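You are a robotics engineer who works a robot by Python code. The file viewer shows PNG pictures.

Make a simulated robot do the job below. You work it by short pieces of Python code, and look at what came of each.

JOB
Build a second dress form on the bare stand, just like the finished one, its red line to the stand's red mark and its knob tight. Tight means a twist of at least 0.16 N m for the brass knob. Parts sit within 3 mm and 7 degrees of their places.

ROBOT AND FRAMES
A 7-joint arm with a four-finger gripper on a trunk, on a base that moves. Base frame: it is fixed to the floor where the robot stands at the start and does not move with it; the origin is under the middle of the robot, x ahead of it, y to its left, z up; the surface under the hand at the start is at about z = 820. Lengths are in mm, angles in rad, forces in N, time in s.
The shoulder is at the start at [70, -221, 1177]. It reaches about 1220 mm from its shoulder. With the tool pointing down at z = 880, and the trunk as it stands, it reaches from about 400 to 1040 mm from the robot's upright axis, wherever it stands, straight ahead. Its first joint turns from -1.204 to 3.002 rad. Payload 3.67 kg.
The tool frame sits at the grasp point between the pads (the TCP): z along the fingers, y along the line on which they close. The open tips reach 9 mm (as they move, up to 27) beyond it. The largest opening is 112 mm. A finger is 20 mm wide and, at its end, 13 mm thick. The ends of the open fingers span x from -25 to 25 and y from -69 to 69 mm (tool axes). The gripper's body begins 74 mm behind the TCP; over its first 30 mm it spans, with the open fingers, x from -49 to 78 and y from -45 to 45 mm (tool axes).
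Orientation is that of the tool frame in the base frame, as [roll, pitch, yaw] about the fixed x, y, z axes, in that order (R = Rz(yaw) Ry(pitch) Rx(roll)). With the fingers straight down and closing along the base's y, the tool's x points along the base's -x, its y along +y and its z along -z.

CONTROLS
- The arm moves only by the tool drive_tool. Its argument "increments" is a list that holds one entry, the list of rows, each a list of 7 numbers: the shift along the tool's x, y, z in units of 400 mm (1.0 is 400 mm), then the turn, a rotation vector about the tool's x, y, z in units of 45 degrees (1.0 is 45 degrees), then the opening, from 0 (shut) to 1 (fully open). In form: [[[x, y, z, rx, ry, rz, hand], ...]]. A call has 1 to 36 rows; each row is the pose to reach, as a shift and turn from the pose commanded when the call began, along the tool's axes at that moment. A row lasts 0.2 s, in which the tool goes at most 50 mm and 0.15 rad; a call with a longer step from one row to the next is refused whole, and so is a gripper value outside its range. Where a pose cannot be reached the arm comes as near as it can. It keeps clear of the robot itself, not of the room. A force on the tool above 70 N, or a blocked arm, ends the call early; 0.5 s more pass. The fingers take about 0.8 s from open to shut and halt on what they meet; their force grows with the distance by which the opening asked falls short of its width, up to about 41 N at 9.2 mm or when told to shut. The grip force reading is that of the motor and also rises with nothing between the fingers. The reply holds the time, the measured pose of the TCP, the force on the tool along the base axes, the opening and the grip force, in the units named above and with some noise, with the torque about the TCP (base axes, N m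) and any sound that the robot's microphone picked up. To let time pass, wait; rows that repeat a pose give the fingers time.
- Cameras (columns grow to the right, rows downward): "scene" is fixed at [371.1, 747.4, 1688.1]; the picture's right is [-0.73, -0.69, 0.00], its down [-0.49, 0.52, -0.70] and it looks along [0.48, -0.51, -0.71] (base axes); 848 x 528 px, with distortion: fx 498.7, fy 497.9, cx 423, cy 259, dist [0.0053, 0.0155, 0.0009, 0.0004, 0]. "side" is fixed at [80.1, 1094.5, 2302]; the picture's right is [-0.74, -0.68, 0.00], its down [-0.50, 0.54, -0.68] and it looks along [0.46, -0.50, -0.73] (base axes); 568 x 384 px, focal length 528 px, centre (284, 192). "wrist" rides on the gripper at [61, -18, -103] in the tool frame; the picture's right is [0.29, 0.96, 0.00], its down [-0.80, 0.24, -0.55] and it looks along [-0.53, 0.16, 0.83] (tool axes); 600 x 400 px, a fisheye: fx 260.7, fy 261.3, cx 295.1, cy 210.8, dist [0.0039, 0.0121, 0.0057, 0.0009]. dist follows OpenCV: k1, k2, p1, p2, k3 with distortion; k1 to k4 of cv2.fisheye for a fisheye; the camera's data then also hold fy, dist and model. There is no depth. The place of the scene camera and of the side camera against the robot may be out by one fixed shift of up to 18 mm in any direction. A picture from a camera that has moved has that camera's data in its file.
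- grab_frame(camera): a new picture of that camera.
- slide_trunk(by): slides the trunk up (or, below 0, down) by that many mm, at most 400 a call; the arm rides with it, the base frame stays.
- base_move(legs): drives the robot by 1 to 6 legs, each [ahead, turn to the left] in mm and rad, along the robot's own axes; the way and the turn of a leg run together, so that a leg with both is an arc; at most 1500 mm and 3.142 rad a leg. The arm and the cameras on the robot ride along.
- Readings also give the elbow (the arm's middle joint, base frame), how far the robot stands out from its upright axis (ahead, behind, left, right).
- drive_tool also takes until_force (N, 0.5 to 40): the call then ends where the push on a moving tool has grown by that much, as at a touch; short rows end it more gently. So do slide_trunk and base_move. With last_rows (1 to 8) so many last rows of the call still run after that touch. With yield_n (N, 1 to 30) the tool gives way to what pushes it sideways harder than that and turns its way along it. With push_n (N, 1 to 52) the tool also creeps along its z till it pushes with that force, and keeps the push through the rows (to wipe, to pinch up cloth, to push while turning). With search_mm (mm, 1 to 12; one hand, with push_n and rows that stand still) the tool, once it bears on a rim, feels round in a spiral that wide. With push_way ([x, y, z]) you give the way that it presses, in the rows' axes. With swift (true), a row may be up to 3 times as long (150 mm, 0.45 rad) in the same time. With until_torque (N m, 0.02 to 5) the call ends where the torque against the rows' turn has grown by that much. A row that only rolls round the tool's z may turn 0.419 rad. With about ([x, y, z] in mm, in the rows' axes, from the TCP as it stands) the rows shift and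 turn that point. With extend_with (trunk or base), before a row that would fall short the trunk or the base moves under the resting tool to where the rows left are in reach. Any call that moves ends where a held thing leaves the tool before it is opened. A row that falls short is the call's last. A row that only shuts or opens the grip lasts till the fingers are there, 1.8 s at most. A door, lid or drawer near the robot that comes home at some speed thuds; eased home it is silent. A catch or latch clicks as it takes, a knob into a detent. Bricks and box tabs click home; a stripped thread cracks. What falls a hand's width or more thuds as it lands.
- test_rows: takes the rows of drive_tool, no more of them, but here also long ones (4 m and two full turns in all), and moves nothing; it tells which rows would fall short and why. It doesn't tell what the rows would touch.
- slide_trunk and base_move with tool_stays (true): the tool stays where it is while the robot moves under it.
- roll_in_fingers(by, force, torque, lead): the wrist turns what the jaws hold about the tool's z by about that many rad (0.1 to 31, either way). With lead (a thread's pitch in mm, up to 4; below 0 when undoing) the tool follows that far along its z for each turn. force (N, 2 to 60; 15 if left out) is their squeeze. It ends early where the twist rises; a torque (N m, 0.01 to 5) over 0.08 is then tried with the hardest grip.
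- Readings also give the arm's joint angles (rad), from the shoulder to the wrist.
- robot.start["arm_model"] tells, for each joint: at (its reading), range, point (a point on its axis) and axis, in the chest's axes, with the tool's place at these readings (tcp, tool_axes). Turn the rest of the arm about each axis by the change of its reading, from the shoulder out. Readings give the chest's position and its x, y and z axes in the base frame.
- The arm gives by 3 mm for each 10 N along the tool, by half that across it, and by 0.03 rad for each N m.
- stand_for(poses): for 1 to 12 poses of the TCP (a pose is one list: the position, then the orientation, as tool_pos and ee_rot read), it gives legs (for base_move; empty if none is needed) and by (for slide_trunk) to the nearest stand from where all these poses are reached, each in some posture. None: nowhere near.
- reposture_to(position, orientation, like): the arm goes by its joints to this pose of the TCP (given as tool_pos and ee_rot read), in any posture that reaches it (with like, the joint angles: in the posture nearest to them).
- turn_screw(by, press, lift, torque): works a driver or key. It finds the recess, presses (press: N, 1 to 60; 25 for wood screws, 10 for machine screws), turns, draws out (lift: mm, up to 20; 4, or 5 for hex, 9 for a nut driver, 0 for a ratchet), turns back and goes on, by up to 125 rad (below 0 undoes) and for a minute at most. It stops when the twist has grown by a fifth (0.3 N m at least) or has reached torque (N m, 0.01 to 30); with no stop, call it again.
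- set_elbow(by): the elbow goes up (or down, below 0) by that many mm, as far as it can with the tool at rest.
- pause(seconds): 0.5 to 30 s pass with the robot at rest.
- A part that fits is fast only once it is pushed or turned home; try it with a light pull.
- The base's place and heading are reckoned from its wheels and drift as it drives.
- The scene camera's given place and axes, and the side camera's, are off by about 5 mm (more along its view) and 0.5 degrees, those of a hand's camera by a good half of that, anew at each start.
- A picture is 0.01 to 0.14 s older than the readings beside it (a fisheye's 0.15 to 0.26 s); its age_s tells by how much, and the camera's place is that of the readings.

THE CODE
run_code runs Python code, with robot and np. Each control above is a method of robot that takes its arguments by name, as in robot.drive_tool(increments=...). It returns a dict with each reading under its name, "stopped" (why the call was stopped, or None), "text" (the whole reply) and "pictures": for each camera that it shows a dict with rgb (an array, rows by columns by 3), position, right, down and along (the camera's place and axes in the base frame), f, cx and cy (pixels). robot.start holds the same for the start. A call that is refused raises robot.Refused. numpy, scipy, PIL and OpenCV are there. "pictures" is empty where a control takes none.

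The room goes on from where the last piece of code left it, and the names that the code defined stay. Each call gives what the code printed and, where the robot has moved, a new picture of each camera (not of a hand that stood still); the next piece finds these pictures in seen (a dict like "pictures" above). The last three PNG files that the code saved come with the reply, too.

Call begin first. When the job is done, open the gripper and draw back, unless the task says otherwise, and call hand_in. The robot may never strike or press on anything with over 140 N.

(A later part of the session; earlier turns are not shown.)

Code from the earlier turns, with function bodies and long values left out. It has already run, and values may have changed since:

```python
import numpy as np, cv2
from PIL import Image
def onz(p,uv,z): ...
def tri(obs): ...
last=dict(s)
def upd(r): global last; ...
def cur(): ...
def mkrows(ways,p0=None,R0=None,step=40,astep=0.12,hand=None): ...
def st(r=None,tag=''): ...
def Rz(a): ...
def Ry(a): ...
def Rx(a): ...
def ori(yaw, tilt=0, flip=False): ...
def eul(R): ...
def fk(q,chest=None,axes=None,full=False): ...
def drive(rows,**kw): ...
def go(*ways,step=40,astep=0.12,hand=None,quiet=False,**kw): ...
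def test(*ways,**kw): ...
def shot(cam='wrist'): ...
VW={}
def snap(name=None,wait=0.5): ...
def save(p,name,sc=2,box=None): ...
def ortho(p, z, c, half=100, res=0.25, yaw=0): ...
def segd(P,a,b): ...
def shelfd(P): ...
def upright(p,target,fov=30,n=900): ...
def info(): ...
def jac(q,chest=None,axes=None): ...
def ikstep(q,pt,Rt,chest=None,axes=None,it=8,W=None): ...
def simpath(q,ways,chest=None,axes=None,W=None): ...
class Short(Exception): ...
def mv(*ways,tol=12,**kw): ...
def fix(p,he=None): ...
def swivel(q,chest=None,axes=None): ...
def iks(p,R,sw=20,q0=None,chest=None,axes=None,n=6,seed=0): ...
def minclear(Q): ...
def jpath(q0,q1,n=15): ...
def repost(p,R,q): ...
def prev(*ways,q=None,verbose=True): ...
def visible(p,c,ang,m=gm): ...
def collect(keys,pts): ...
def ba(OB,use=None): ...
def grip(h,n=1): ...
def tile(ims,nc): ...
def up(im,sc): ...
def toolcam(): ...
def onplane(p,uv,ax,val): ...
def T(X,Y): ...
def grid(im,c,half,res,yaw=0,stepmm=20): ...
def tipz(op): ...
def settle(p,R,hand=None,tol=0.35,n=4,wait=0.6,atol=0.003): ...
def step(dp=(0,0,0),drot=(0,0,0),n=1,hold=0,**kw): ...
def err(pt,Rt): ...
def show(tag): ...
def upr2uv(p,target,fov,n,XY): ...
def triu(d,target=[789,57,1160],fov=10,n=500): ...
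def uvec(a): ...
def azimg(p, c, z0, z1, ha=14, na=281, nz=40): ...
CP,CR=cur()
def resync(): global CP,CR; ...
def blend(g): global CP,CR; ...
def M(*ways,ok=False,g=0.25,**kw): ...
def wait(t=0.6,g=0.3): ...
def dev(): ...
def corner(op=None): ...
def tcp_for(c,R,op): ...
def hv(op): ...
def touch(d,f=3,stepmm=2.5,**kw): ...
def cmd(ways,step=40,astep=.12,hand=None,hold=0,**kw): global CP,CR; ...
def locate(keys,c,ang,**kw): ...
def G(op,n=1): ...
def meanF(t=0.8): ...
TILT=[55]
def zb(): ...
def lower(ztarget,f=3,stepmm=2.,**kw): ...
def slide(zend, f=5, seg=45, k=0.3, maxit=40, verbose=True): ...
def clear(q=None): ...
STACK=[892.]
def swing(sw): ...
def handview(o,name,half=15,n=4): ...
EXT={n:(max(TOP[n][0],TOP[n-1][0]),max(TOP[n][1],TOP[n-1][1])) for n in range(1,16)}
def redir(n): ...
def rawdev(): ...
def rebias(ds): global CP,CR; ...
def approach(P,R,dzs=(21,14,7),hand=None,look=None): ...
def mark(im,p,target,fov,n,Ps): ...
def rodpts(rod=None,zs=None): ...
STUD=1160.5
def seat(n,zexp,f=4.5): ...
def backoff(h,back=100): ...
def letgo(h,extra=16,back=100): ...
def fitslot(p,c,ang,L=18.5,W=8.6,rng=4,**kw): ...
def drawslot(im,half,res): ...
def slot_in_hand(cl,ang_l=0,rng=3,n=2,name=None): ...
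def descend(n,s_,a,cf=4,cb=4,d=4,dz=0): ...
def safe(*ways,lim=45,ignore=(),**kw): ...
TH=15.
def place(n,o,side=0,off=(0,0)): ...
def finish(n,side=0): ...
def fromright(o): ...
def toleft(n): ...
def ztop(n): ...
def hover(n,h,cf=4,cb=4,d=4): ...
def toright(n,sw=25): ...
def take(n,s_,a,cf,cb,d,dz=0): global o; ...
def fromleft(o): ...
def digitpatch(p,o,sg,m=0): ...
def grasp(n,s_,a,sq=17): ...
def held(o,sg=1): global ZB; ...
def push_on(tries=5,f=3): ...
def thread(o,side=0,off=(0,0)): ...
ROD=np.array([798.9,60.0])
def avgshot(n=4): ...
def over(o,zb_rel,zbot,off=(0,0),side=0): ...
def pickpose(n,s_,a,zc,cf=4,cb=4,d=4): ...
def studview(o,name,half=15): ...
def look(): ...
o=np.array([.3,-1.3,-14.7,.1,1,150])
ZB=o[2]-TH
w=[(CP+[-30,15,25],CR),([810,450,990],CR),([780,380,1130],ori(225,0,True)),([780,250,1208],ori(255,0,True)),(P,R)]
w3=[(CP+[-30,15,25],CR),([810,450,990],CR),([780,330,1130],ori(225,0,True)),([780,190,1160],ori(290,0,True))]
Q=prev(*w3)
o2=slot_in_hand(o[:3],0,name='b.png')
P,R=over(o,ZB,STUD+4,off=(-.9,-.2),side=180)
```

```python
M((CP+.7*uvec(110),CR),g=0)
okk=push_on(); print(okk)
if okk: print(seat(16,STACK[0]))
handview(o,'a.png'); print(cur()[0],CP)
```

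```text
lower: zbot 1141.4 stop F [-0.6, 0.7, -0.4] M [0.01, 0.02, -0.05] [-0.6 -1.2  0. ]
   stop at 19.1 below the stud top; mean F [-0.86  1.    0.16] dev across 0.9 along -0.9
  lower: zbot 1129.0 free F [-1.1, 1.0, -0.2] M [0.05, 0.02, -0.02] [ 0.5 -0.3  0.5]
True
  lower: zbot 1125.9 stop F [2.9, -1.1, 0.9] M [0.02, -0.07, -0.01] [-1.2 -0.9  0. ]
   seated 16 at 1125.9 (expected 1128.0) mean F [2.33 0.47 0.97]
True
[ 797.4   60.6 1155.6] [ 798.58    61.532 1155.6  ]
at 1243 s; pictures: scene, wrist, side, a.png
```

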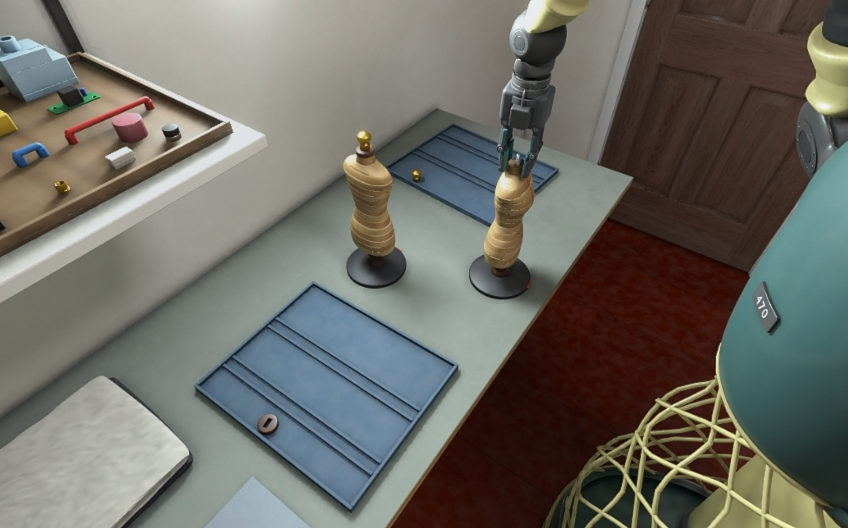

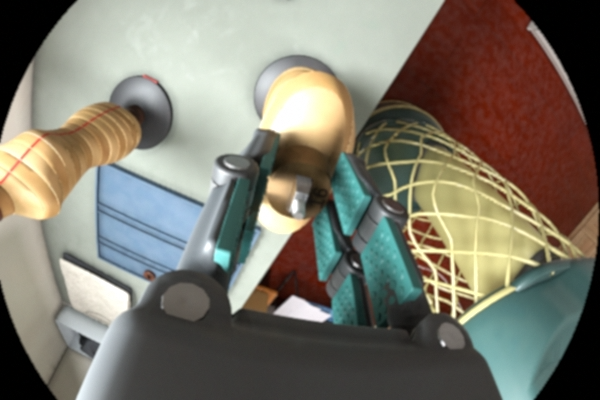

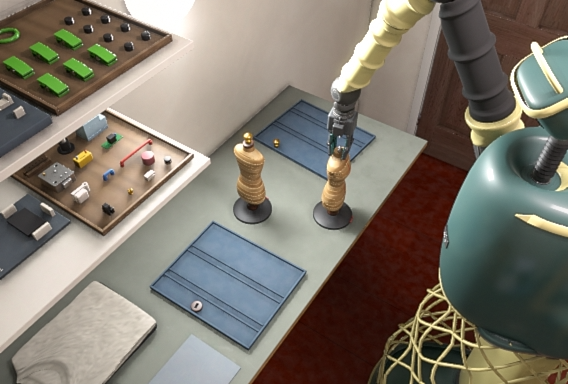

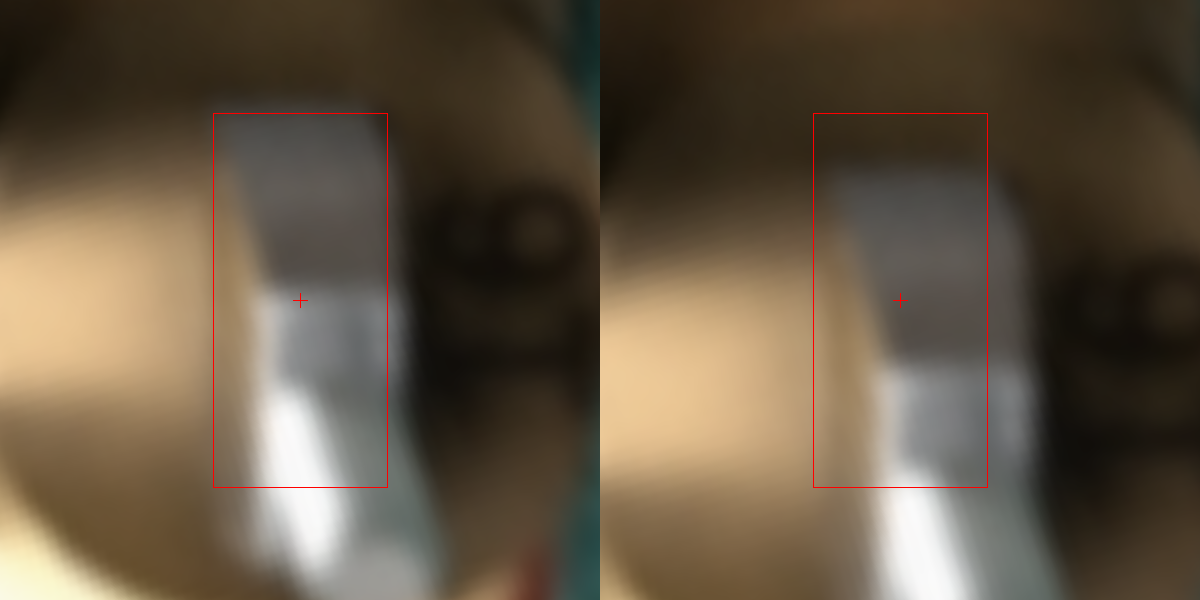

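```python
M((CP+[.5,0,.3],CR),g=0)
G(52); wait(.5,0); print('opened',last['opening'],last['wrist_force'])
STACK[0]=1142.
M((CP+[0,0,30],CR),step=10,until_force=6,g=0)
ims=[]
for k,dz in enumerate((10,12)):
    M((CP+[0,0,dz],CR),g=0); p=fix(snap('V%d'%k,.6)); print(p['tp'])
    ims.append(np.hstack([grid(ortho(p,z,ROD,25,.08,290),0,25,.08,stepmm=5) for z in (1142,STUD)]))
Image.fromarray(np.vstack(ims)).save('a.png')
f=fitslot(fix(VW['N1']),[867,652,834.5],108,rng=6); print(f)
```

```text
opened 52.1 [-0.6, 0.6, 0.3]
[ 798.9   60.2 1196. ]
[ 797.1   61.3 1209.7]
{'c': array([861.652, 650.581, 834.5  ]), 'ang': np.float64(114.7140315530067), 'rms': np.float64(0.0), 'con': np.float64(35.08992367383613)}
at 1249 s; pictures: scene, wrist, side, a.png
```

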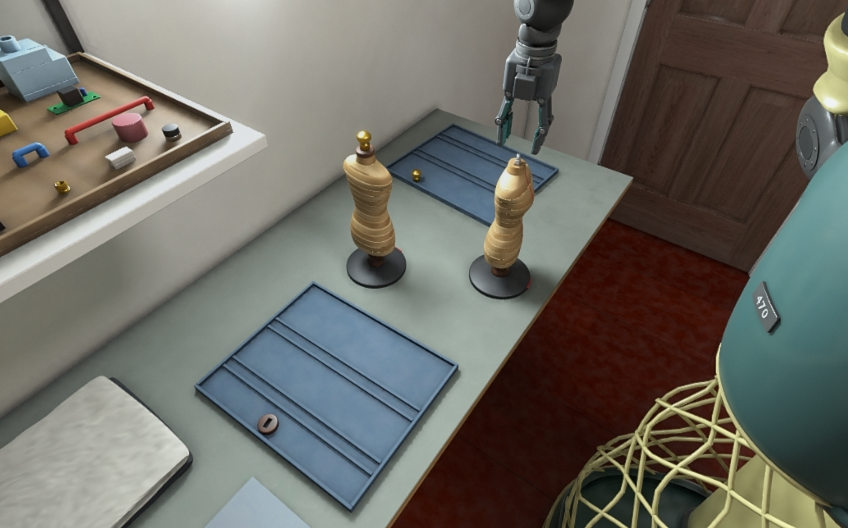

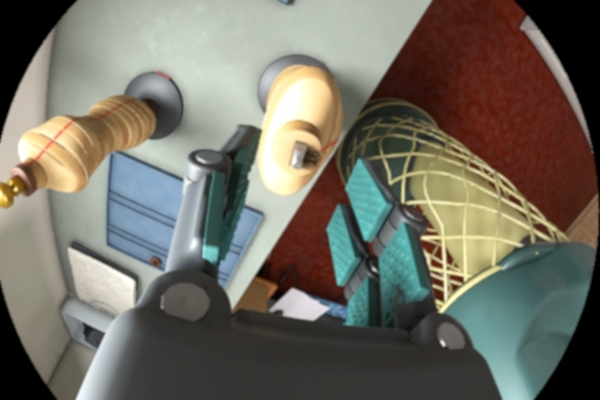

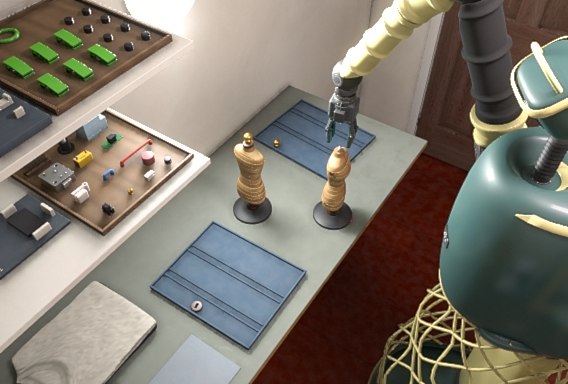

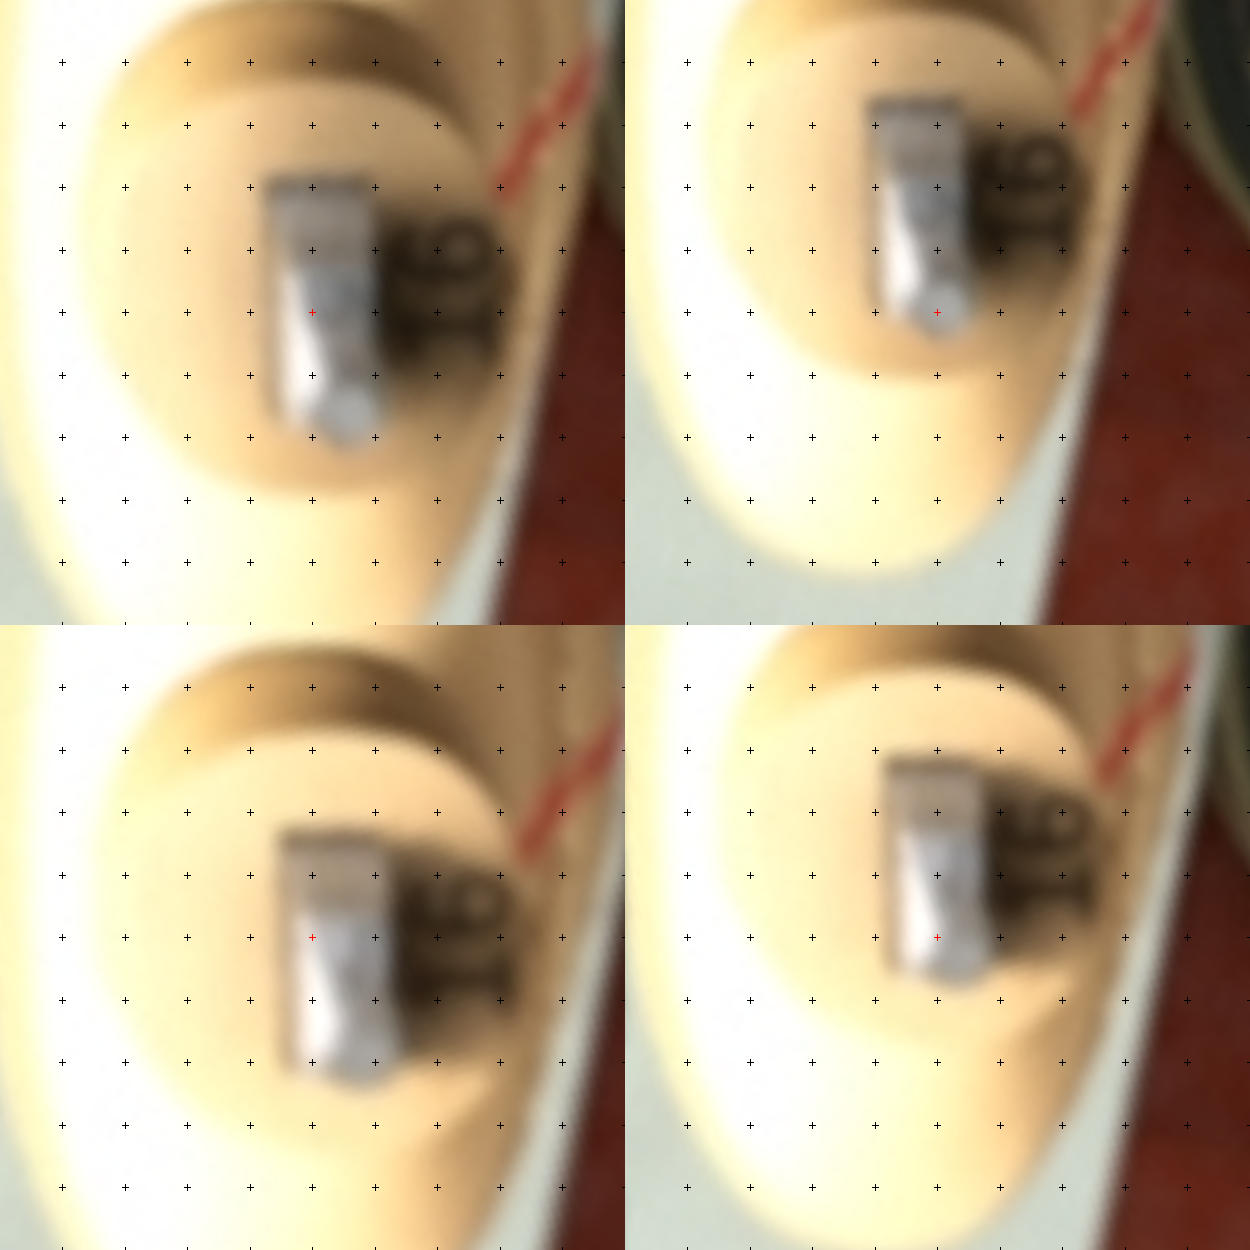

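```python
TILT[0]=30
RC=ori(108,30,True)
w=[([790,130,1212],ori(240,0,True)),([785,250,1190],ori(170,8,True)),([785,370,1130],ori(115,28,True)),([790,480,1000],RC)]
for k in range(1,len(w)+1): Q=prev(*w[:k])
for sw in (-10,0,10):
    q=iks(w[-1][0],RC,sw,q0=Q[-1])[0]; prev(([840,600,920],RC),([866,660,890],RC),([866,660,860],RC),q=q)
```

```text
prev: end [ 2.714 -0.353 -0.442  2.297  0.767 -0.727 -1.368] sw -28 margin [0.17 0.05 2.12 0.18 2.09 1.28 1.02] min|q6| 0.57 {'rod': 65, 'fin': 163, 'shelf': 304, 'table': 445}
 prev: end [ 2.508 -0.649 -0.536  2.129  1.032 -1.113 -0.146] sw -46 margin [ 0.17 -0.25  2.03  0.18  1.83  0.89  1.02] min|q6| 0.57 {'rod': 65, 'fin': 161, 'shelf': 188, 'table': 423}
 prev: end [ 2.393 -0.585 -0.441  2.07   1.493 -1.193  0.619] sw -41 margin [ 0.17 -0.25  2.03  0.18  1.37  0.8   1.02] min|q6| 0.57 {'rod': 65, 'fin': 146, 'shelf': 143, 'table': 358}
 prev: end [ 2.169 -0.611 -0.35   1.879  1.731 -1.021  0.716] sw -37 margin [ 0.17 -0.25  2.03  0.18  1.13  0.8   1.02] min|q6| 0.57 {'rod': 65, 'fin': 146, 'shelf': 109, 'table': 220}
 prev: end [ 1.811 -0.378 -0.156  1.211  1.29  -0.676  1.136] sw -14 margin [0.76 0.02 2.41 0.68 1.39 1.31 1.85] min|q6| 0.63 {'rod': 216, 'fin': 148, 'shelf': 76, 'table': 95}
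 prev: end [ 1.818 -0.322 -0.067  1.211  1.181 -0.618  1.169] sw -8 margin [0.76 0.07 2.48 0.68 1.52 1.37 1.82] min|q6| 0.49 {'rod': 211, 'fin': 148, 'shelf': 69, 'table': 95}
 prev: end [ 1.819 -0.26   0.027  1.211  1.046 -0.559  1.222] sw -2 margin [0.78 0.14 2.37 0.68 1.72 1.43 1.77] min|q6| 0.36 {'rod': 203, 'fin': 148, 'shelf': 63, 'table': 95}
at 1249 s; pictures: none, as the robot has not moved
```

```python
safe(([785,150,1212],CR),([780,240,1170],CR),lim=40)
swing(25)
w=[([780,300,1150],ori(190,8,True)),([780,370,1110],ori(115,30,True)),([790,480,990],RC)]
safe(*w,lim=40)
print(swivel(last['joint angles']))
prev(([840,600,920],RC),([866,660,890],RC),([866,660,860],RC));
```

```text
prev: end [ 2.69  -0.263 -0.144  2.209  0.566 -0.578 -1.825] sw -17 margin [0.17 0.14 2.18 0.19 2.3  1.4  1.  ] min|q6| 0.57 {'rod': 67, 'fin': 126, 'shelf': 224, 'table': 415}
   {'rod': 112, 'fin': 121, 'shelf': 211, 'table': 403} elbow [500.2, 184.3, 1782.3] q [2.693, -0.229, -0.126, 2.211, 0.508, -0.555, -1.775] chest [177.5, 87.4, 1339.1]
 swing -14 -> 25 tool strays 32.0 low 1157.0 {'rod': 103, 'fin': 121, 'shelf': 208, 'table': 390}
  now sw 25 (array([ 1.2, -0.7,  0.3]), array([-1.,  5., -2.]))
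 prev: end [ 2.164  0.154  0.318  1.874  0.768 -0.213  1.14 ] sw 20 margin [0.31 0.43 2.25 0.32 2.09 1.34 1.86] min|q6| 0.21 {'rod': 116, 'fin': 120, 'shelf': 115, 'table': 227}
Traceback (most recent call last):
  File "code119", line 4, in <module>
    safe(*w,lim=40)
    ~~~~^^^^^^^^^^^
  File "code64", line 7, in safe
    if bad: raise Short('preview refuses: %s'%bad)
            ^^^^^^^^^^^^^^^^^^^^^^^^^^^^^^^^^^^^^^
Short: preview refuses: ['wrist']
at 1255 s; pictures: scene, wrist, side
```

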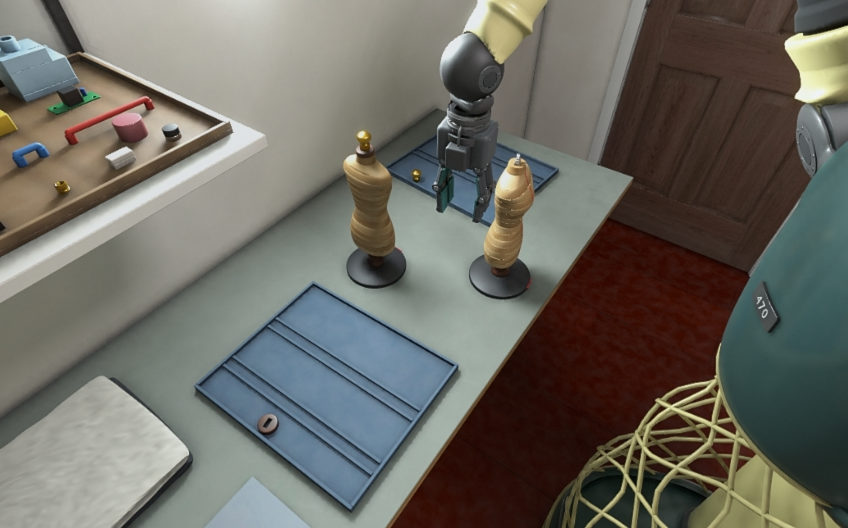

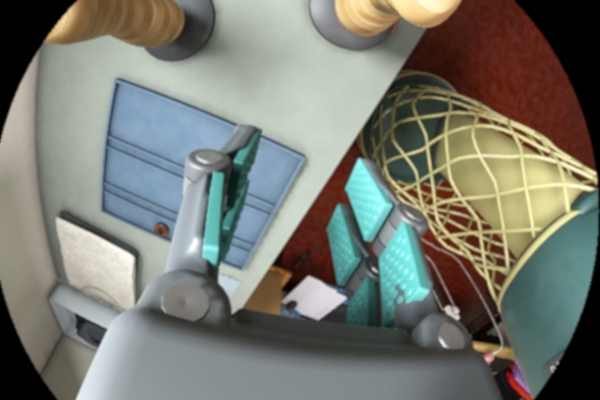

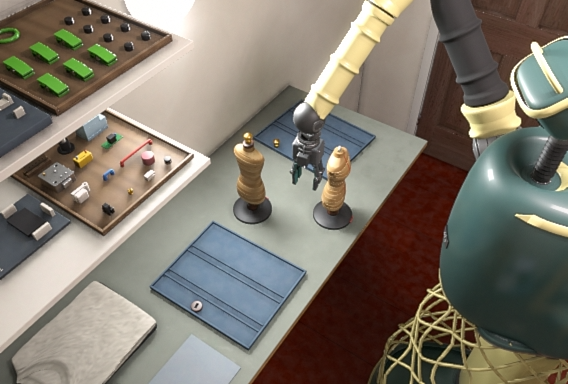

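```python
safe(*w[:2],lim=40)
swing(2)
safe(w[2],([840,600,920],RC),lim=40)
snap('K0',.6)
safe(([862,665,895],RC),lim=40); p=fix(snap('K1',.6))
f=fitslot(p,[866,651,834.5],108,rng=6); print(f)
Image.fromarray(np.hstack([grid(ortho(fix(VW[k]),834.5,f['c'],45,.12,108),0,45,.12,stepmm=10) for k in ('K0','K1')])).save('a.png')
```

```text
prev: end [ 2.466  0.224  0.165  2.081  0.657 -0.4    1.106] sw 15 margin [0.31 0.43 2.32 0.32 2.12 1.34 1.9 ] min|q6| 0.4 {'rod': 116, 'fin': 120, 'shelf': 134, 'table': 330}
   {'rod': 142, 'fin': 142, 'shelf': 152, 'table': 331} elbow [706.8, 47.3, 1713.5] q [2.468, 0.229, 0.161, 2.082, 0.661, -0.4, 1.096] chest [177.9, 87.1, 1339.2]
 swing 16 -> 2 tool strays 5.0 low 1108.0 {'rod': 141, 'fin': 142, 'shelf': 151, 'table': 328}
  now sw 0 (array([ 0.8,  0.3, -0.9]), array([1., 4., 1.]))
 prev: end [ 1.996 -0.218  0.071  1.485  1.166 -0.519  1.043] sw -1 margin [0.52 0.18 2.4  0.46 1.61 1.45 1.96] min|q6| 0.39 {'rod': 148, 'fin': 144, 'shelf': 66, 'table': 140}
   {'rod': 266, 'fin': 180, 'shelf': 66, 'table': 143} elbow [686.3, 309.2, 1516.9] q [2.002, -0.216, 0.072, 1.492, 1.169, -0.52, 1.037] chest [177.5, 87.4, 1339.4]
 prev: end [ 1.879 -0.303 -0.012  1.25   1.109 -0.602  1.218] sw -6 margin [0.99 0.1  2.51 1.08 1.71 1.41 1.78] min|q6| 0.54 {'rod': 268, 'fin': 190, 'shelf': 65, 'table': 122}
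   {'rod': 256, 'fin': 217, 'shelf': 66, 'table': 115} elbow [689.3, 333.9, 1458.7] q [1.883, -0.258, 0.052, 1.248, 0.998, -0.569, 1.271] chest [175.4, 88.8, 1335.5]
{'c': array([867.311, 652.776, 834.5  ]), 'ang': np.float64(110.71793407729078), 'rms': np.float64(0.9469072873349451), 'con': np.float64(134.3270666147411)}
at 1268 s; pictures: scene, wrist, side, a.png
```

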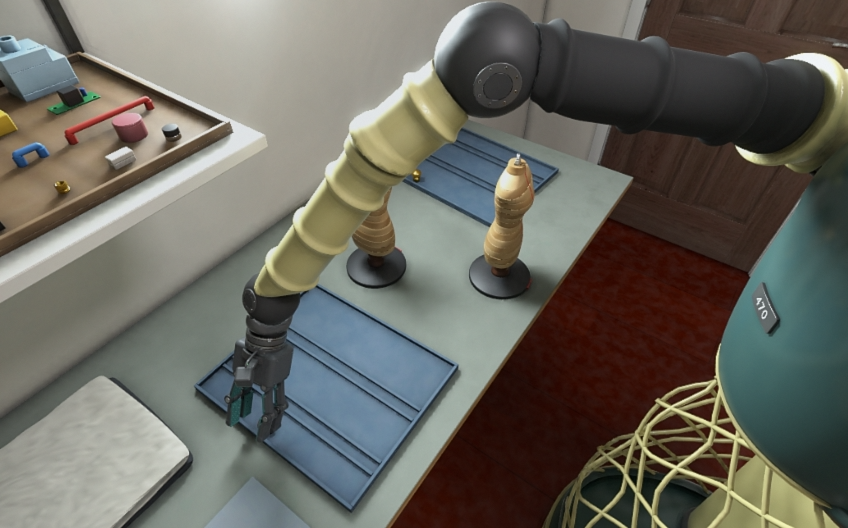

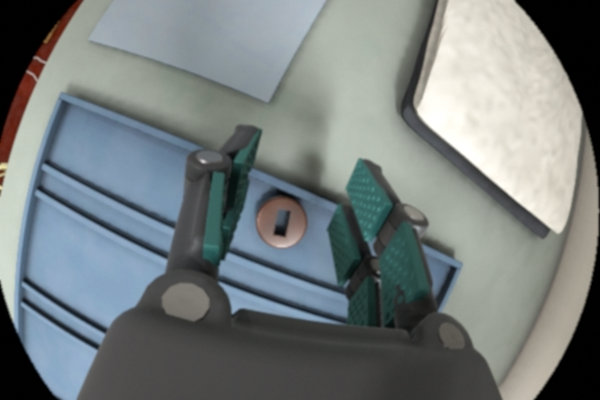

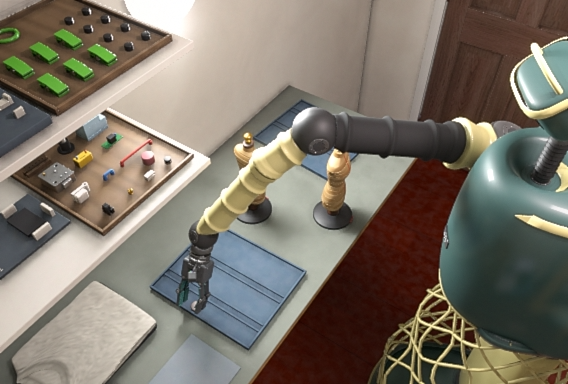

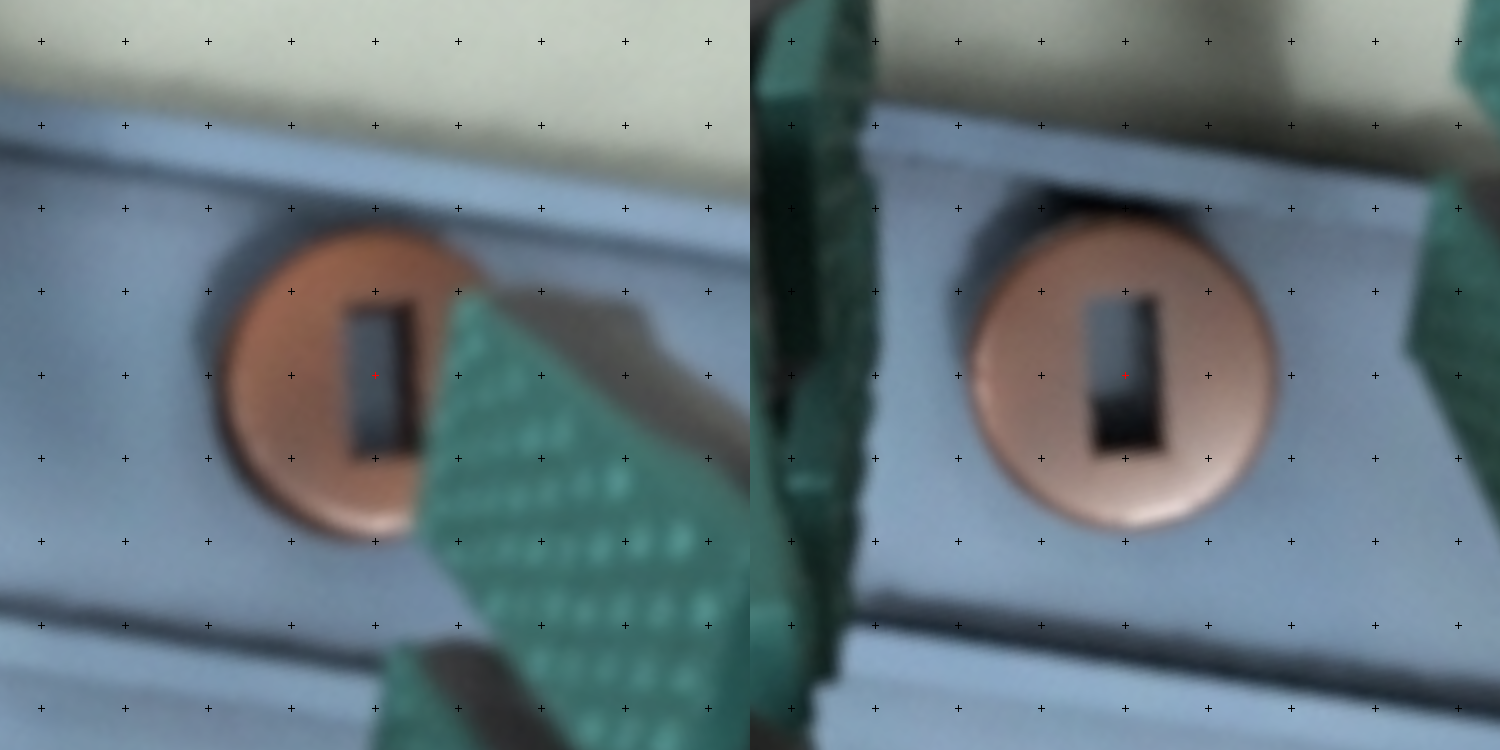

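```python
EXT['cap']=(18.4,18.4); aC=110.7; sC=f['c'].copy(); RC=ori(aC,30,True)
def cpose(s,a,zc,d=2.2):
    R=ori(a,30,True); c=np.array(s)-d*uvec(a)+.6*uvec(a+90); c[2]=zc
    return tcp_for(c,R,37),R
fs=[]
def look():
    p=fix(snap('last',0)); fs.append(fitslot(p,sC,aC,rng=4))
P,R=cpose(sC,aC,842)
approach(P,R,(20,10,0),hand=hv(44.4),look=look)
for q in fs: print('   slot',q['c'].round(1),'ang %.1f minside %.1f score %.0f'%(q['ang'],q['rms'],q['con']))
sC=np.mean([q['c'] for q in fs],0); aC=np.mean([q['ang'] for q in fs]); print(sC,aC,last['opening'])
P,R=cpose(sC,aC,828.0)
M((P+[0,0,13],R),g=0); wait(.6,0); print(dev())
r=M((P,R),until_force=3,step=1.5,g=0,ok=True); print('down',corner(),r['stopped'],r['wrist_force'],dev())
p=fix(snap('last',.5)); print(meanF(.5),corner())
Image.fromarray(grid(ortho(p,834.5,sC,45,.12,aC),0,45,.12,stepmm=10)).save('a.png')
```

```text
bias [0.2 0.3 0.7] spread [0.4 0.8 0.8]
   slot [867.7 652.6 834.5] ang 110.7 minside 0.9 score 123
   slot [868.7 651.  834.5] ang 110.5 minside 0.8 score 126
   slot [868.4 652.7 834.5] ang 110.0 minside 0.7 score 122
[868.304 652.1   834.5  ] 110.40175039429896 44.2
(array([ 0. , -1.4, -1. ]), array([-2., -0., -4.]))
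down [869.804 648.581 826.674] None [0.8, 0.9, -0.2] (array([ 1.2, -0.9, -1.8]), array([-2., -0., -4.]))
[0.32 0.37 0.1 ] [869.704 648.481 826.974]
at 1277 s; pictures: scene, wrist, side, a.png
```

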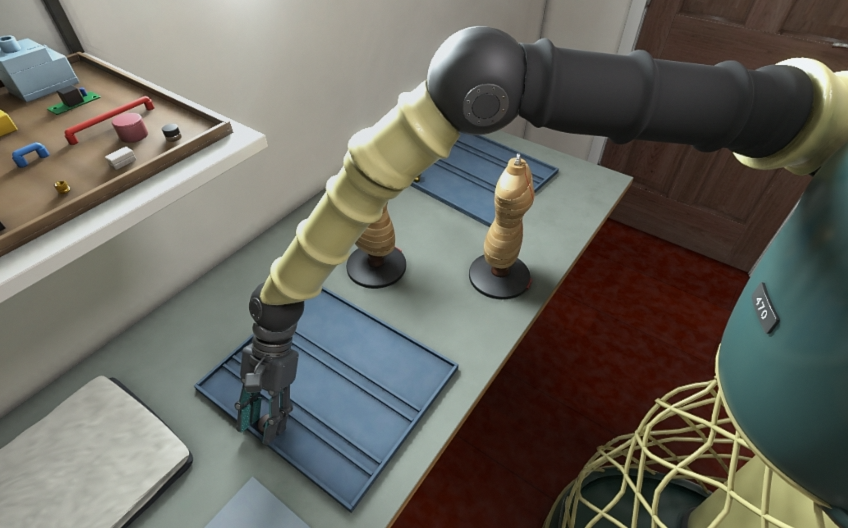

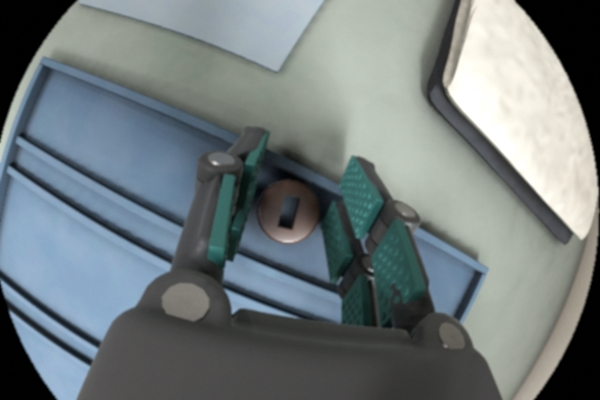

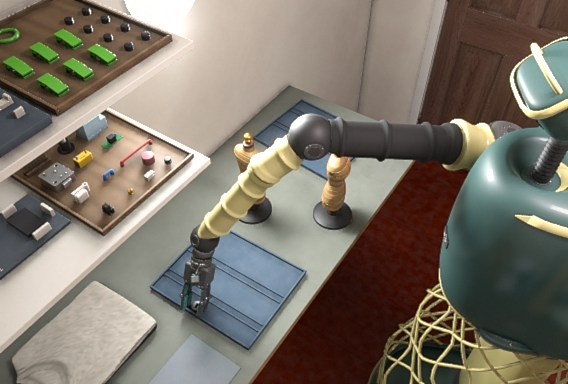

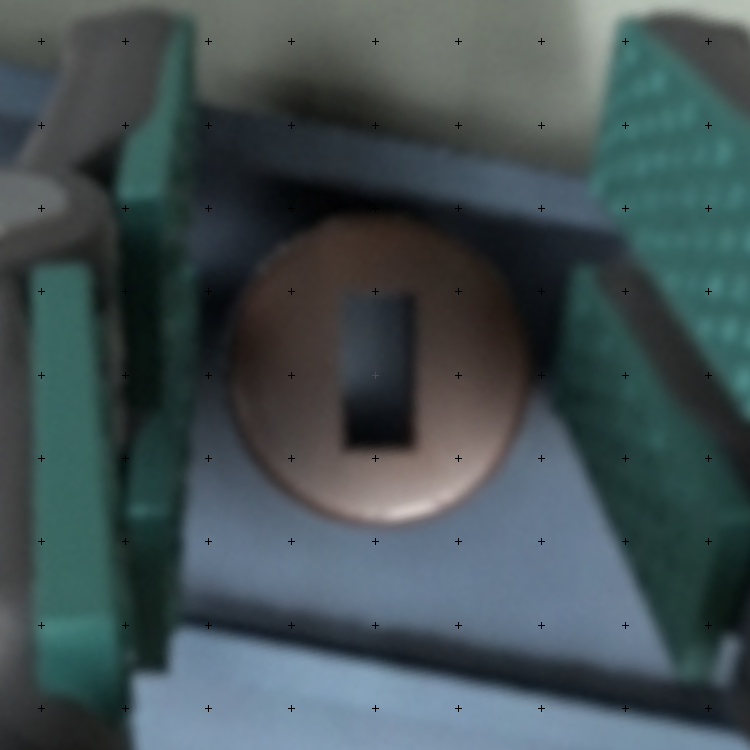

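```python
M((CP+[0,0,.6]+.7*uvec(aC),CR),g=0); wait(.5,0); print(corner(),dev())
o=grasp('cap',sC,aC,17); print(o,dev())
```

```text
[869.204 648.781 827.574] (array([ 0.9, -1.4, -1.5]), array([-2., -0., -4.]))
  before [ -5.474  -0.97  -29.519  -0.881   0.554 116.284]
  gripped [ -5.527  -1.201 -29.519  -1.886   0.467 112.088] op 36.8 ff 40.8 F [-0.3   0.42  0.17]
  lifted [ -6.347  -1.876 -29.519   1.669  -0.24   33.619] op 36.8 ff 40.6 F [-0.04  0.04  0.02]
[ -6.347  -1.876 -29.519   1.669  -0.24   33.619] (array([ 2.4, -1.7, -0.8]), array([-2., -0., -4.]))
at 1282 s; pictures: scene, wrist, side, b.png
```

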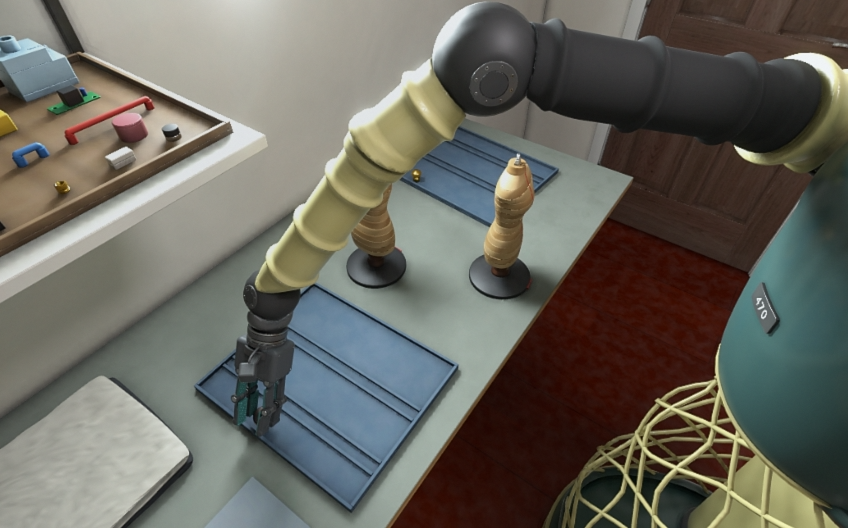

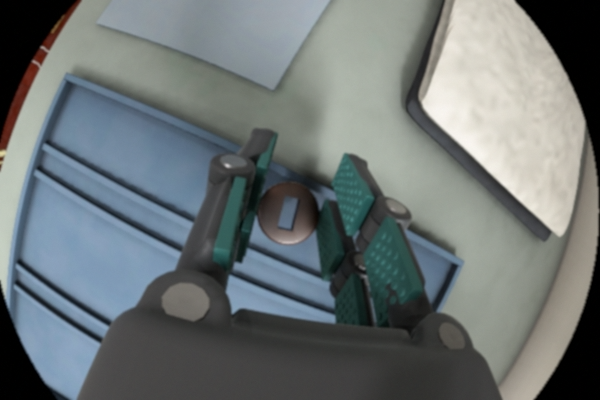

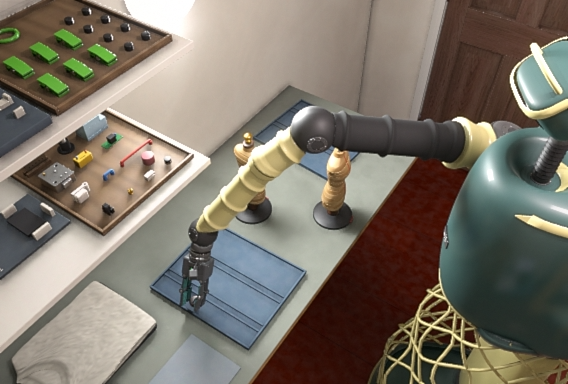

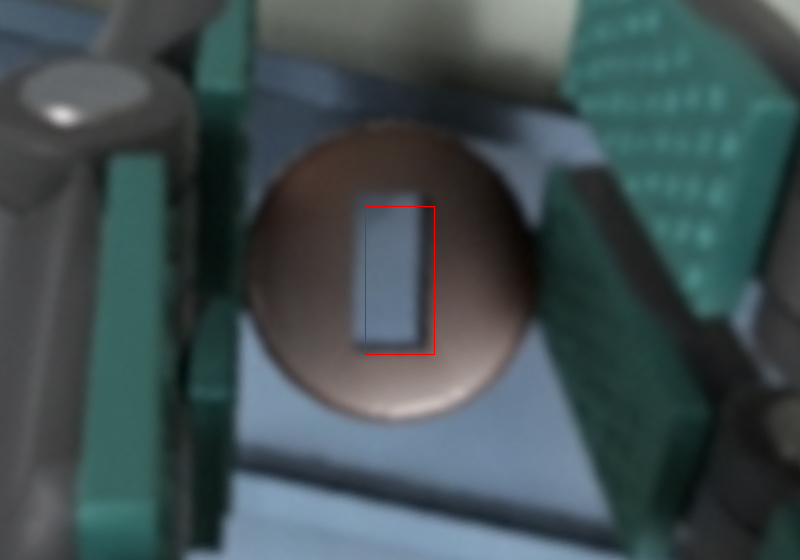

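```python
o=np.array([-5.4,-.8,-28.5,-.5,1,120]); TH=8; ZB=o[2]-TH
resync()
P,R=over(o,ZB,STUD+16); print(P)
w=[(CP+[-5,-10,30],CR),([820,560,940],RC),([790,470,1010],RC),([785,385,1150],RC),([785,250,1213],RC),(P,R)]
safe(*w,lim=40)
P,R=over(o,ZB,STUD+4)
approach(P,R,(12,8,4,0)); M((P,R),g=0); wait(.5,0); print(zb(),dev(),last['opening'],last['finger_force'])
studview(o,'c.png'); handview(o,'a.png',half=22)
```

```text
[ 796.26    64.778 1213.   ]
 prev: end [ 2.88   0.264 -0.501  2.288  0.602 -0.759  0.771] sw 5 margin [0.09 0.17 2.06 0.22 1.82 1.25 1.77] min|q6| 0.37 {'rod': 55, 'fin': 133, 'shelf': 51, 'table': 127}
   {'rod': 60, 'fin': 182, 'shelf': 357, 'table': 433} elbow [576.5, -95.1, 1809.9] q [2.88, 0.274, -0.496, 2.29, 0.592, -0.747, 0.771] chest [176.8, 89.7, 1338.6]
  bias [-0.  -0.8 -0.9] spread [0.6 0.7 0.3]
1164.1 (array([-0.9,  0.1, -0.4]), array([ 1.,  0., -1.])) 36.8 41.0
at 1292 s; pictures: scene, wrist, side, c.png, a.png
```

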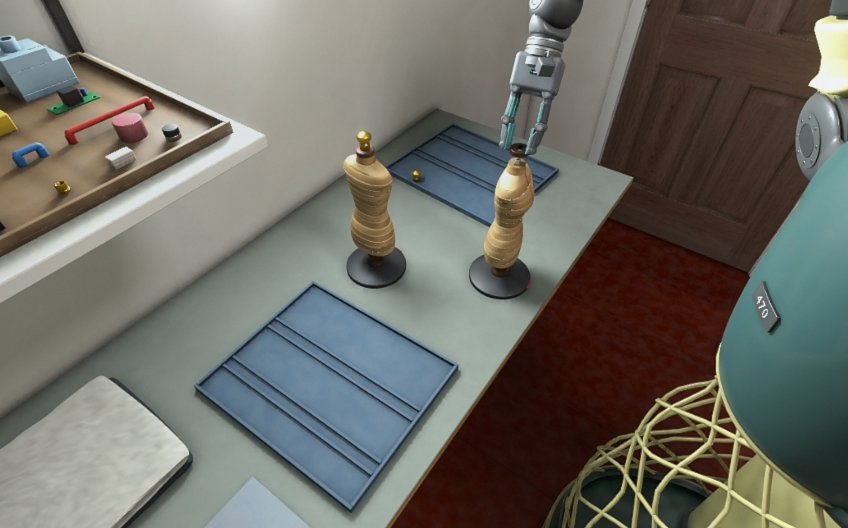

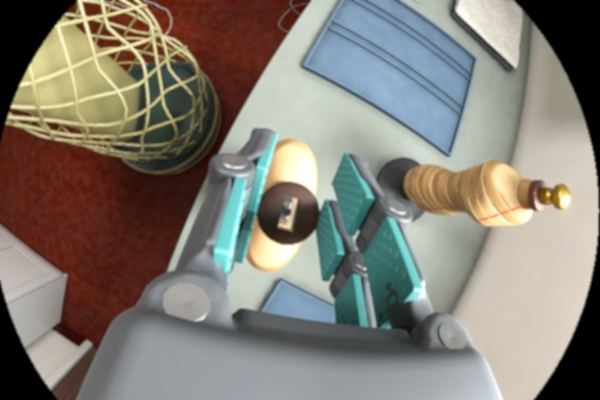

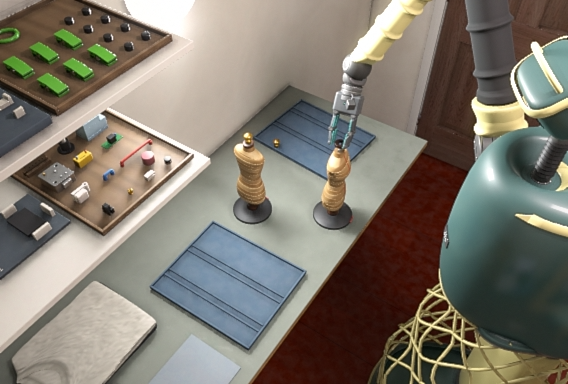

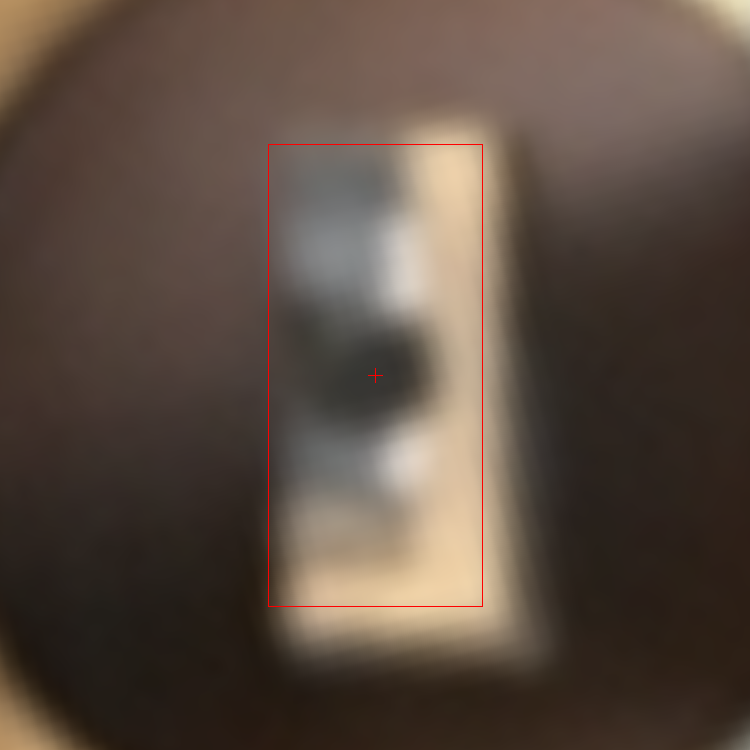

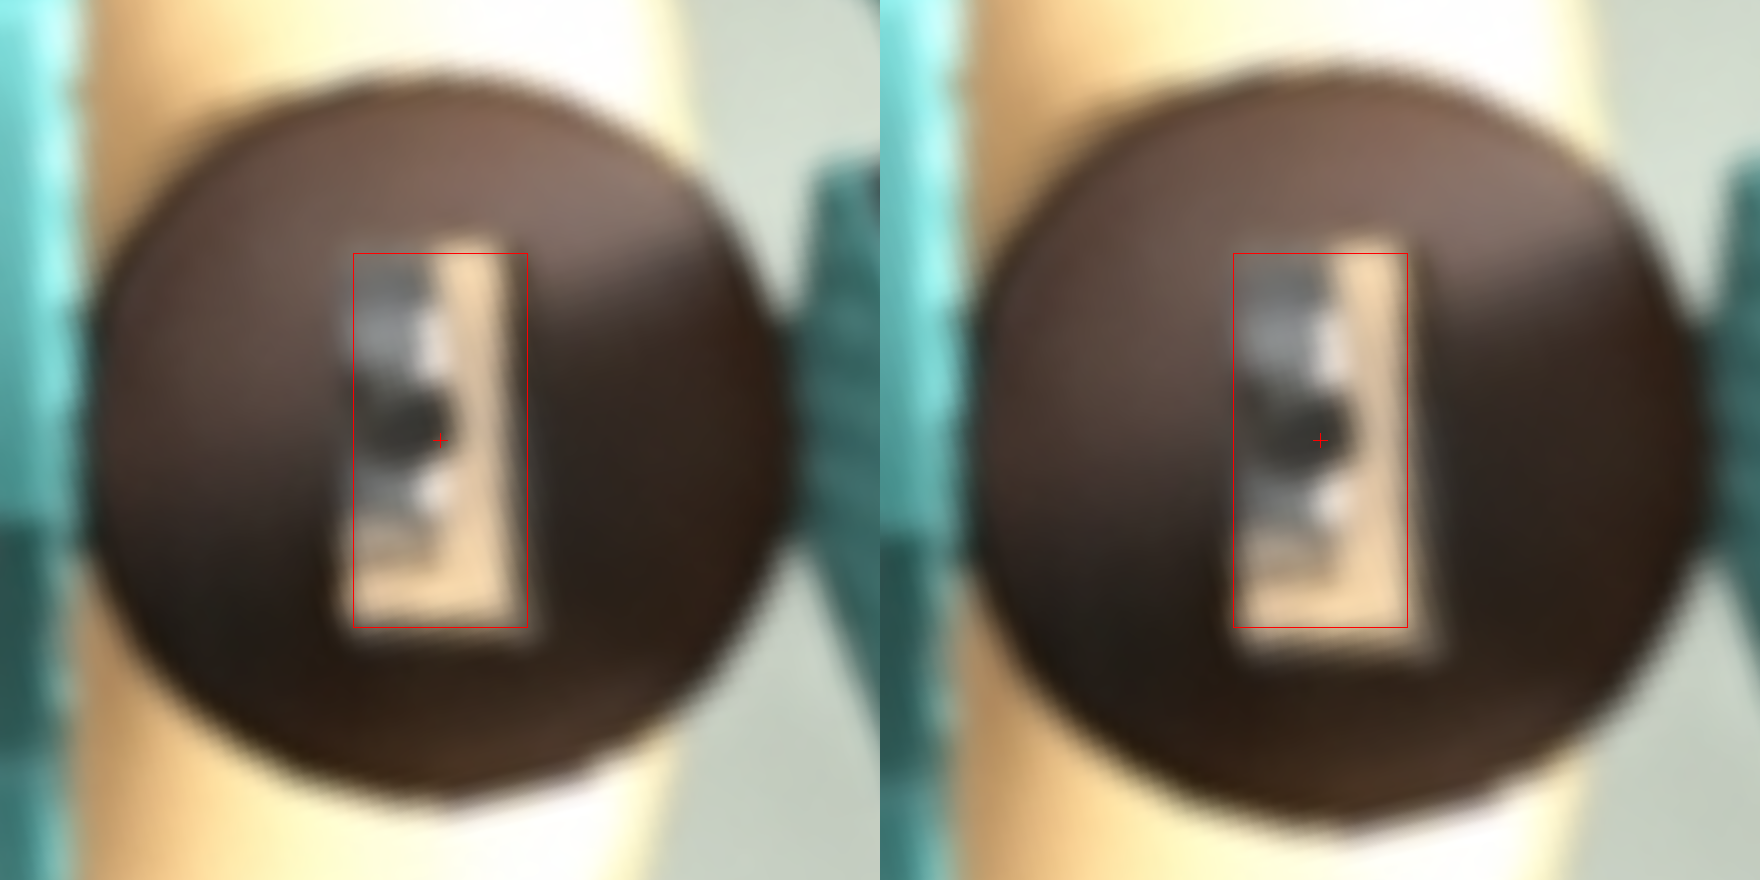

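```python
M((CP+.4*uvec(200),Rz(-.8)@CR),g=0)
for k in range(4):
    r=lower(1137,3 if k==0 else 4.5,1.2); F=meanF(.5); print('   mean F',F,'zb',zb())
    if not r['stopped'] or zb()<1144: break
    d=np.r_[F[:2]*.3,0]; nn=np.linalg.norm(d)
    if nn>.9: d*=.9/nn
    if nn>.15: M((CP+d,CR),g=0)
handview(o,'a.png',half=22); print(cur()[0],CP)
```

```text
lower: zbot 1151.4 stop F [0.2, 1.4, 2.6] M [0.03, -0.01, 0.02] [-0.6 -1.   0. ]
   mean F [0.45 0.9  2.13] zb 1151.4
  lower: zbot 1139.7 stop F [3.3, 1.2, 1.0] M [0.05, -0.11, -0.02] [0.1 0.4 0. ]
   mean F [3.5  0.97 1.59] zb 1139.7
[ 796.1   65.3 1176.2] [ 796.019   64.911 1176.2  ]
at 1301 s; pictures: scene, wrist, side, a.png
```

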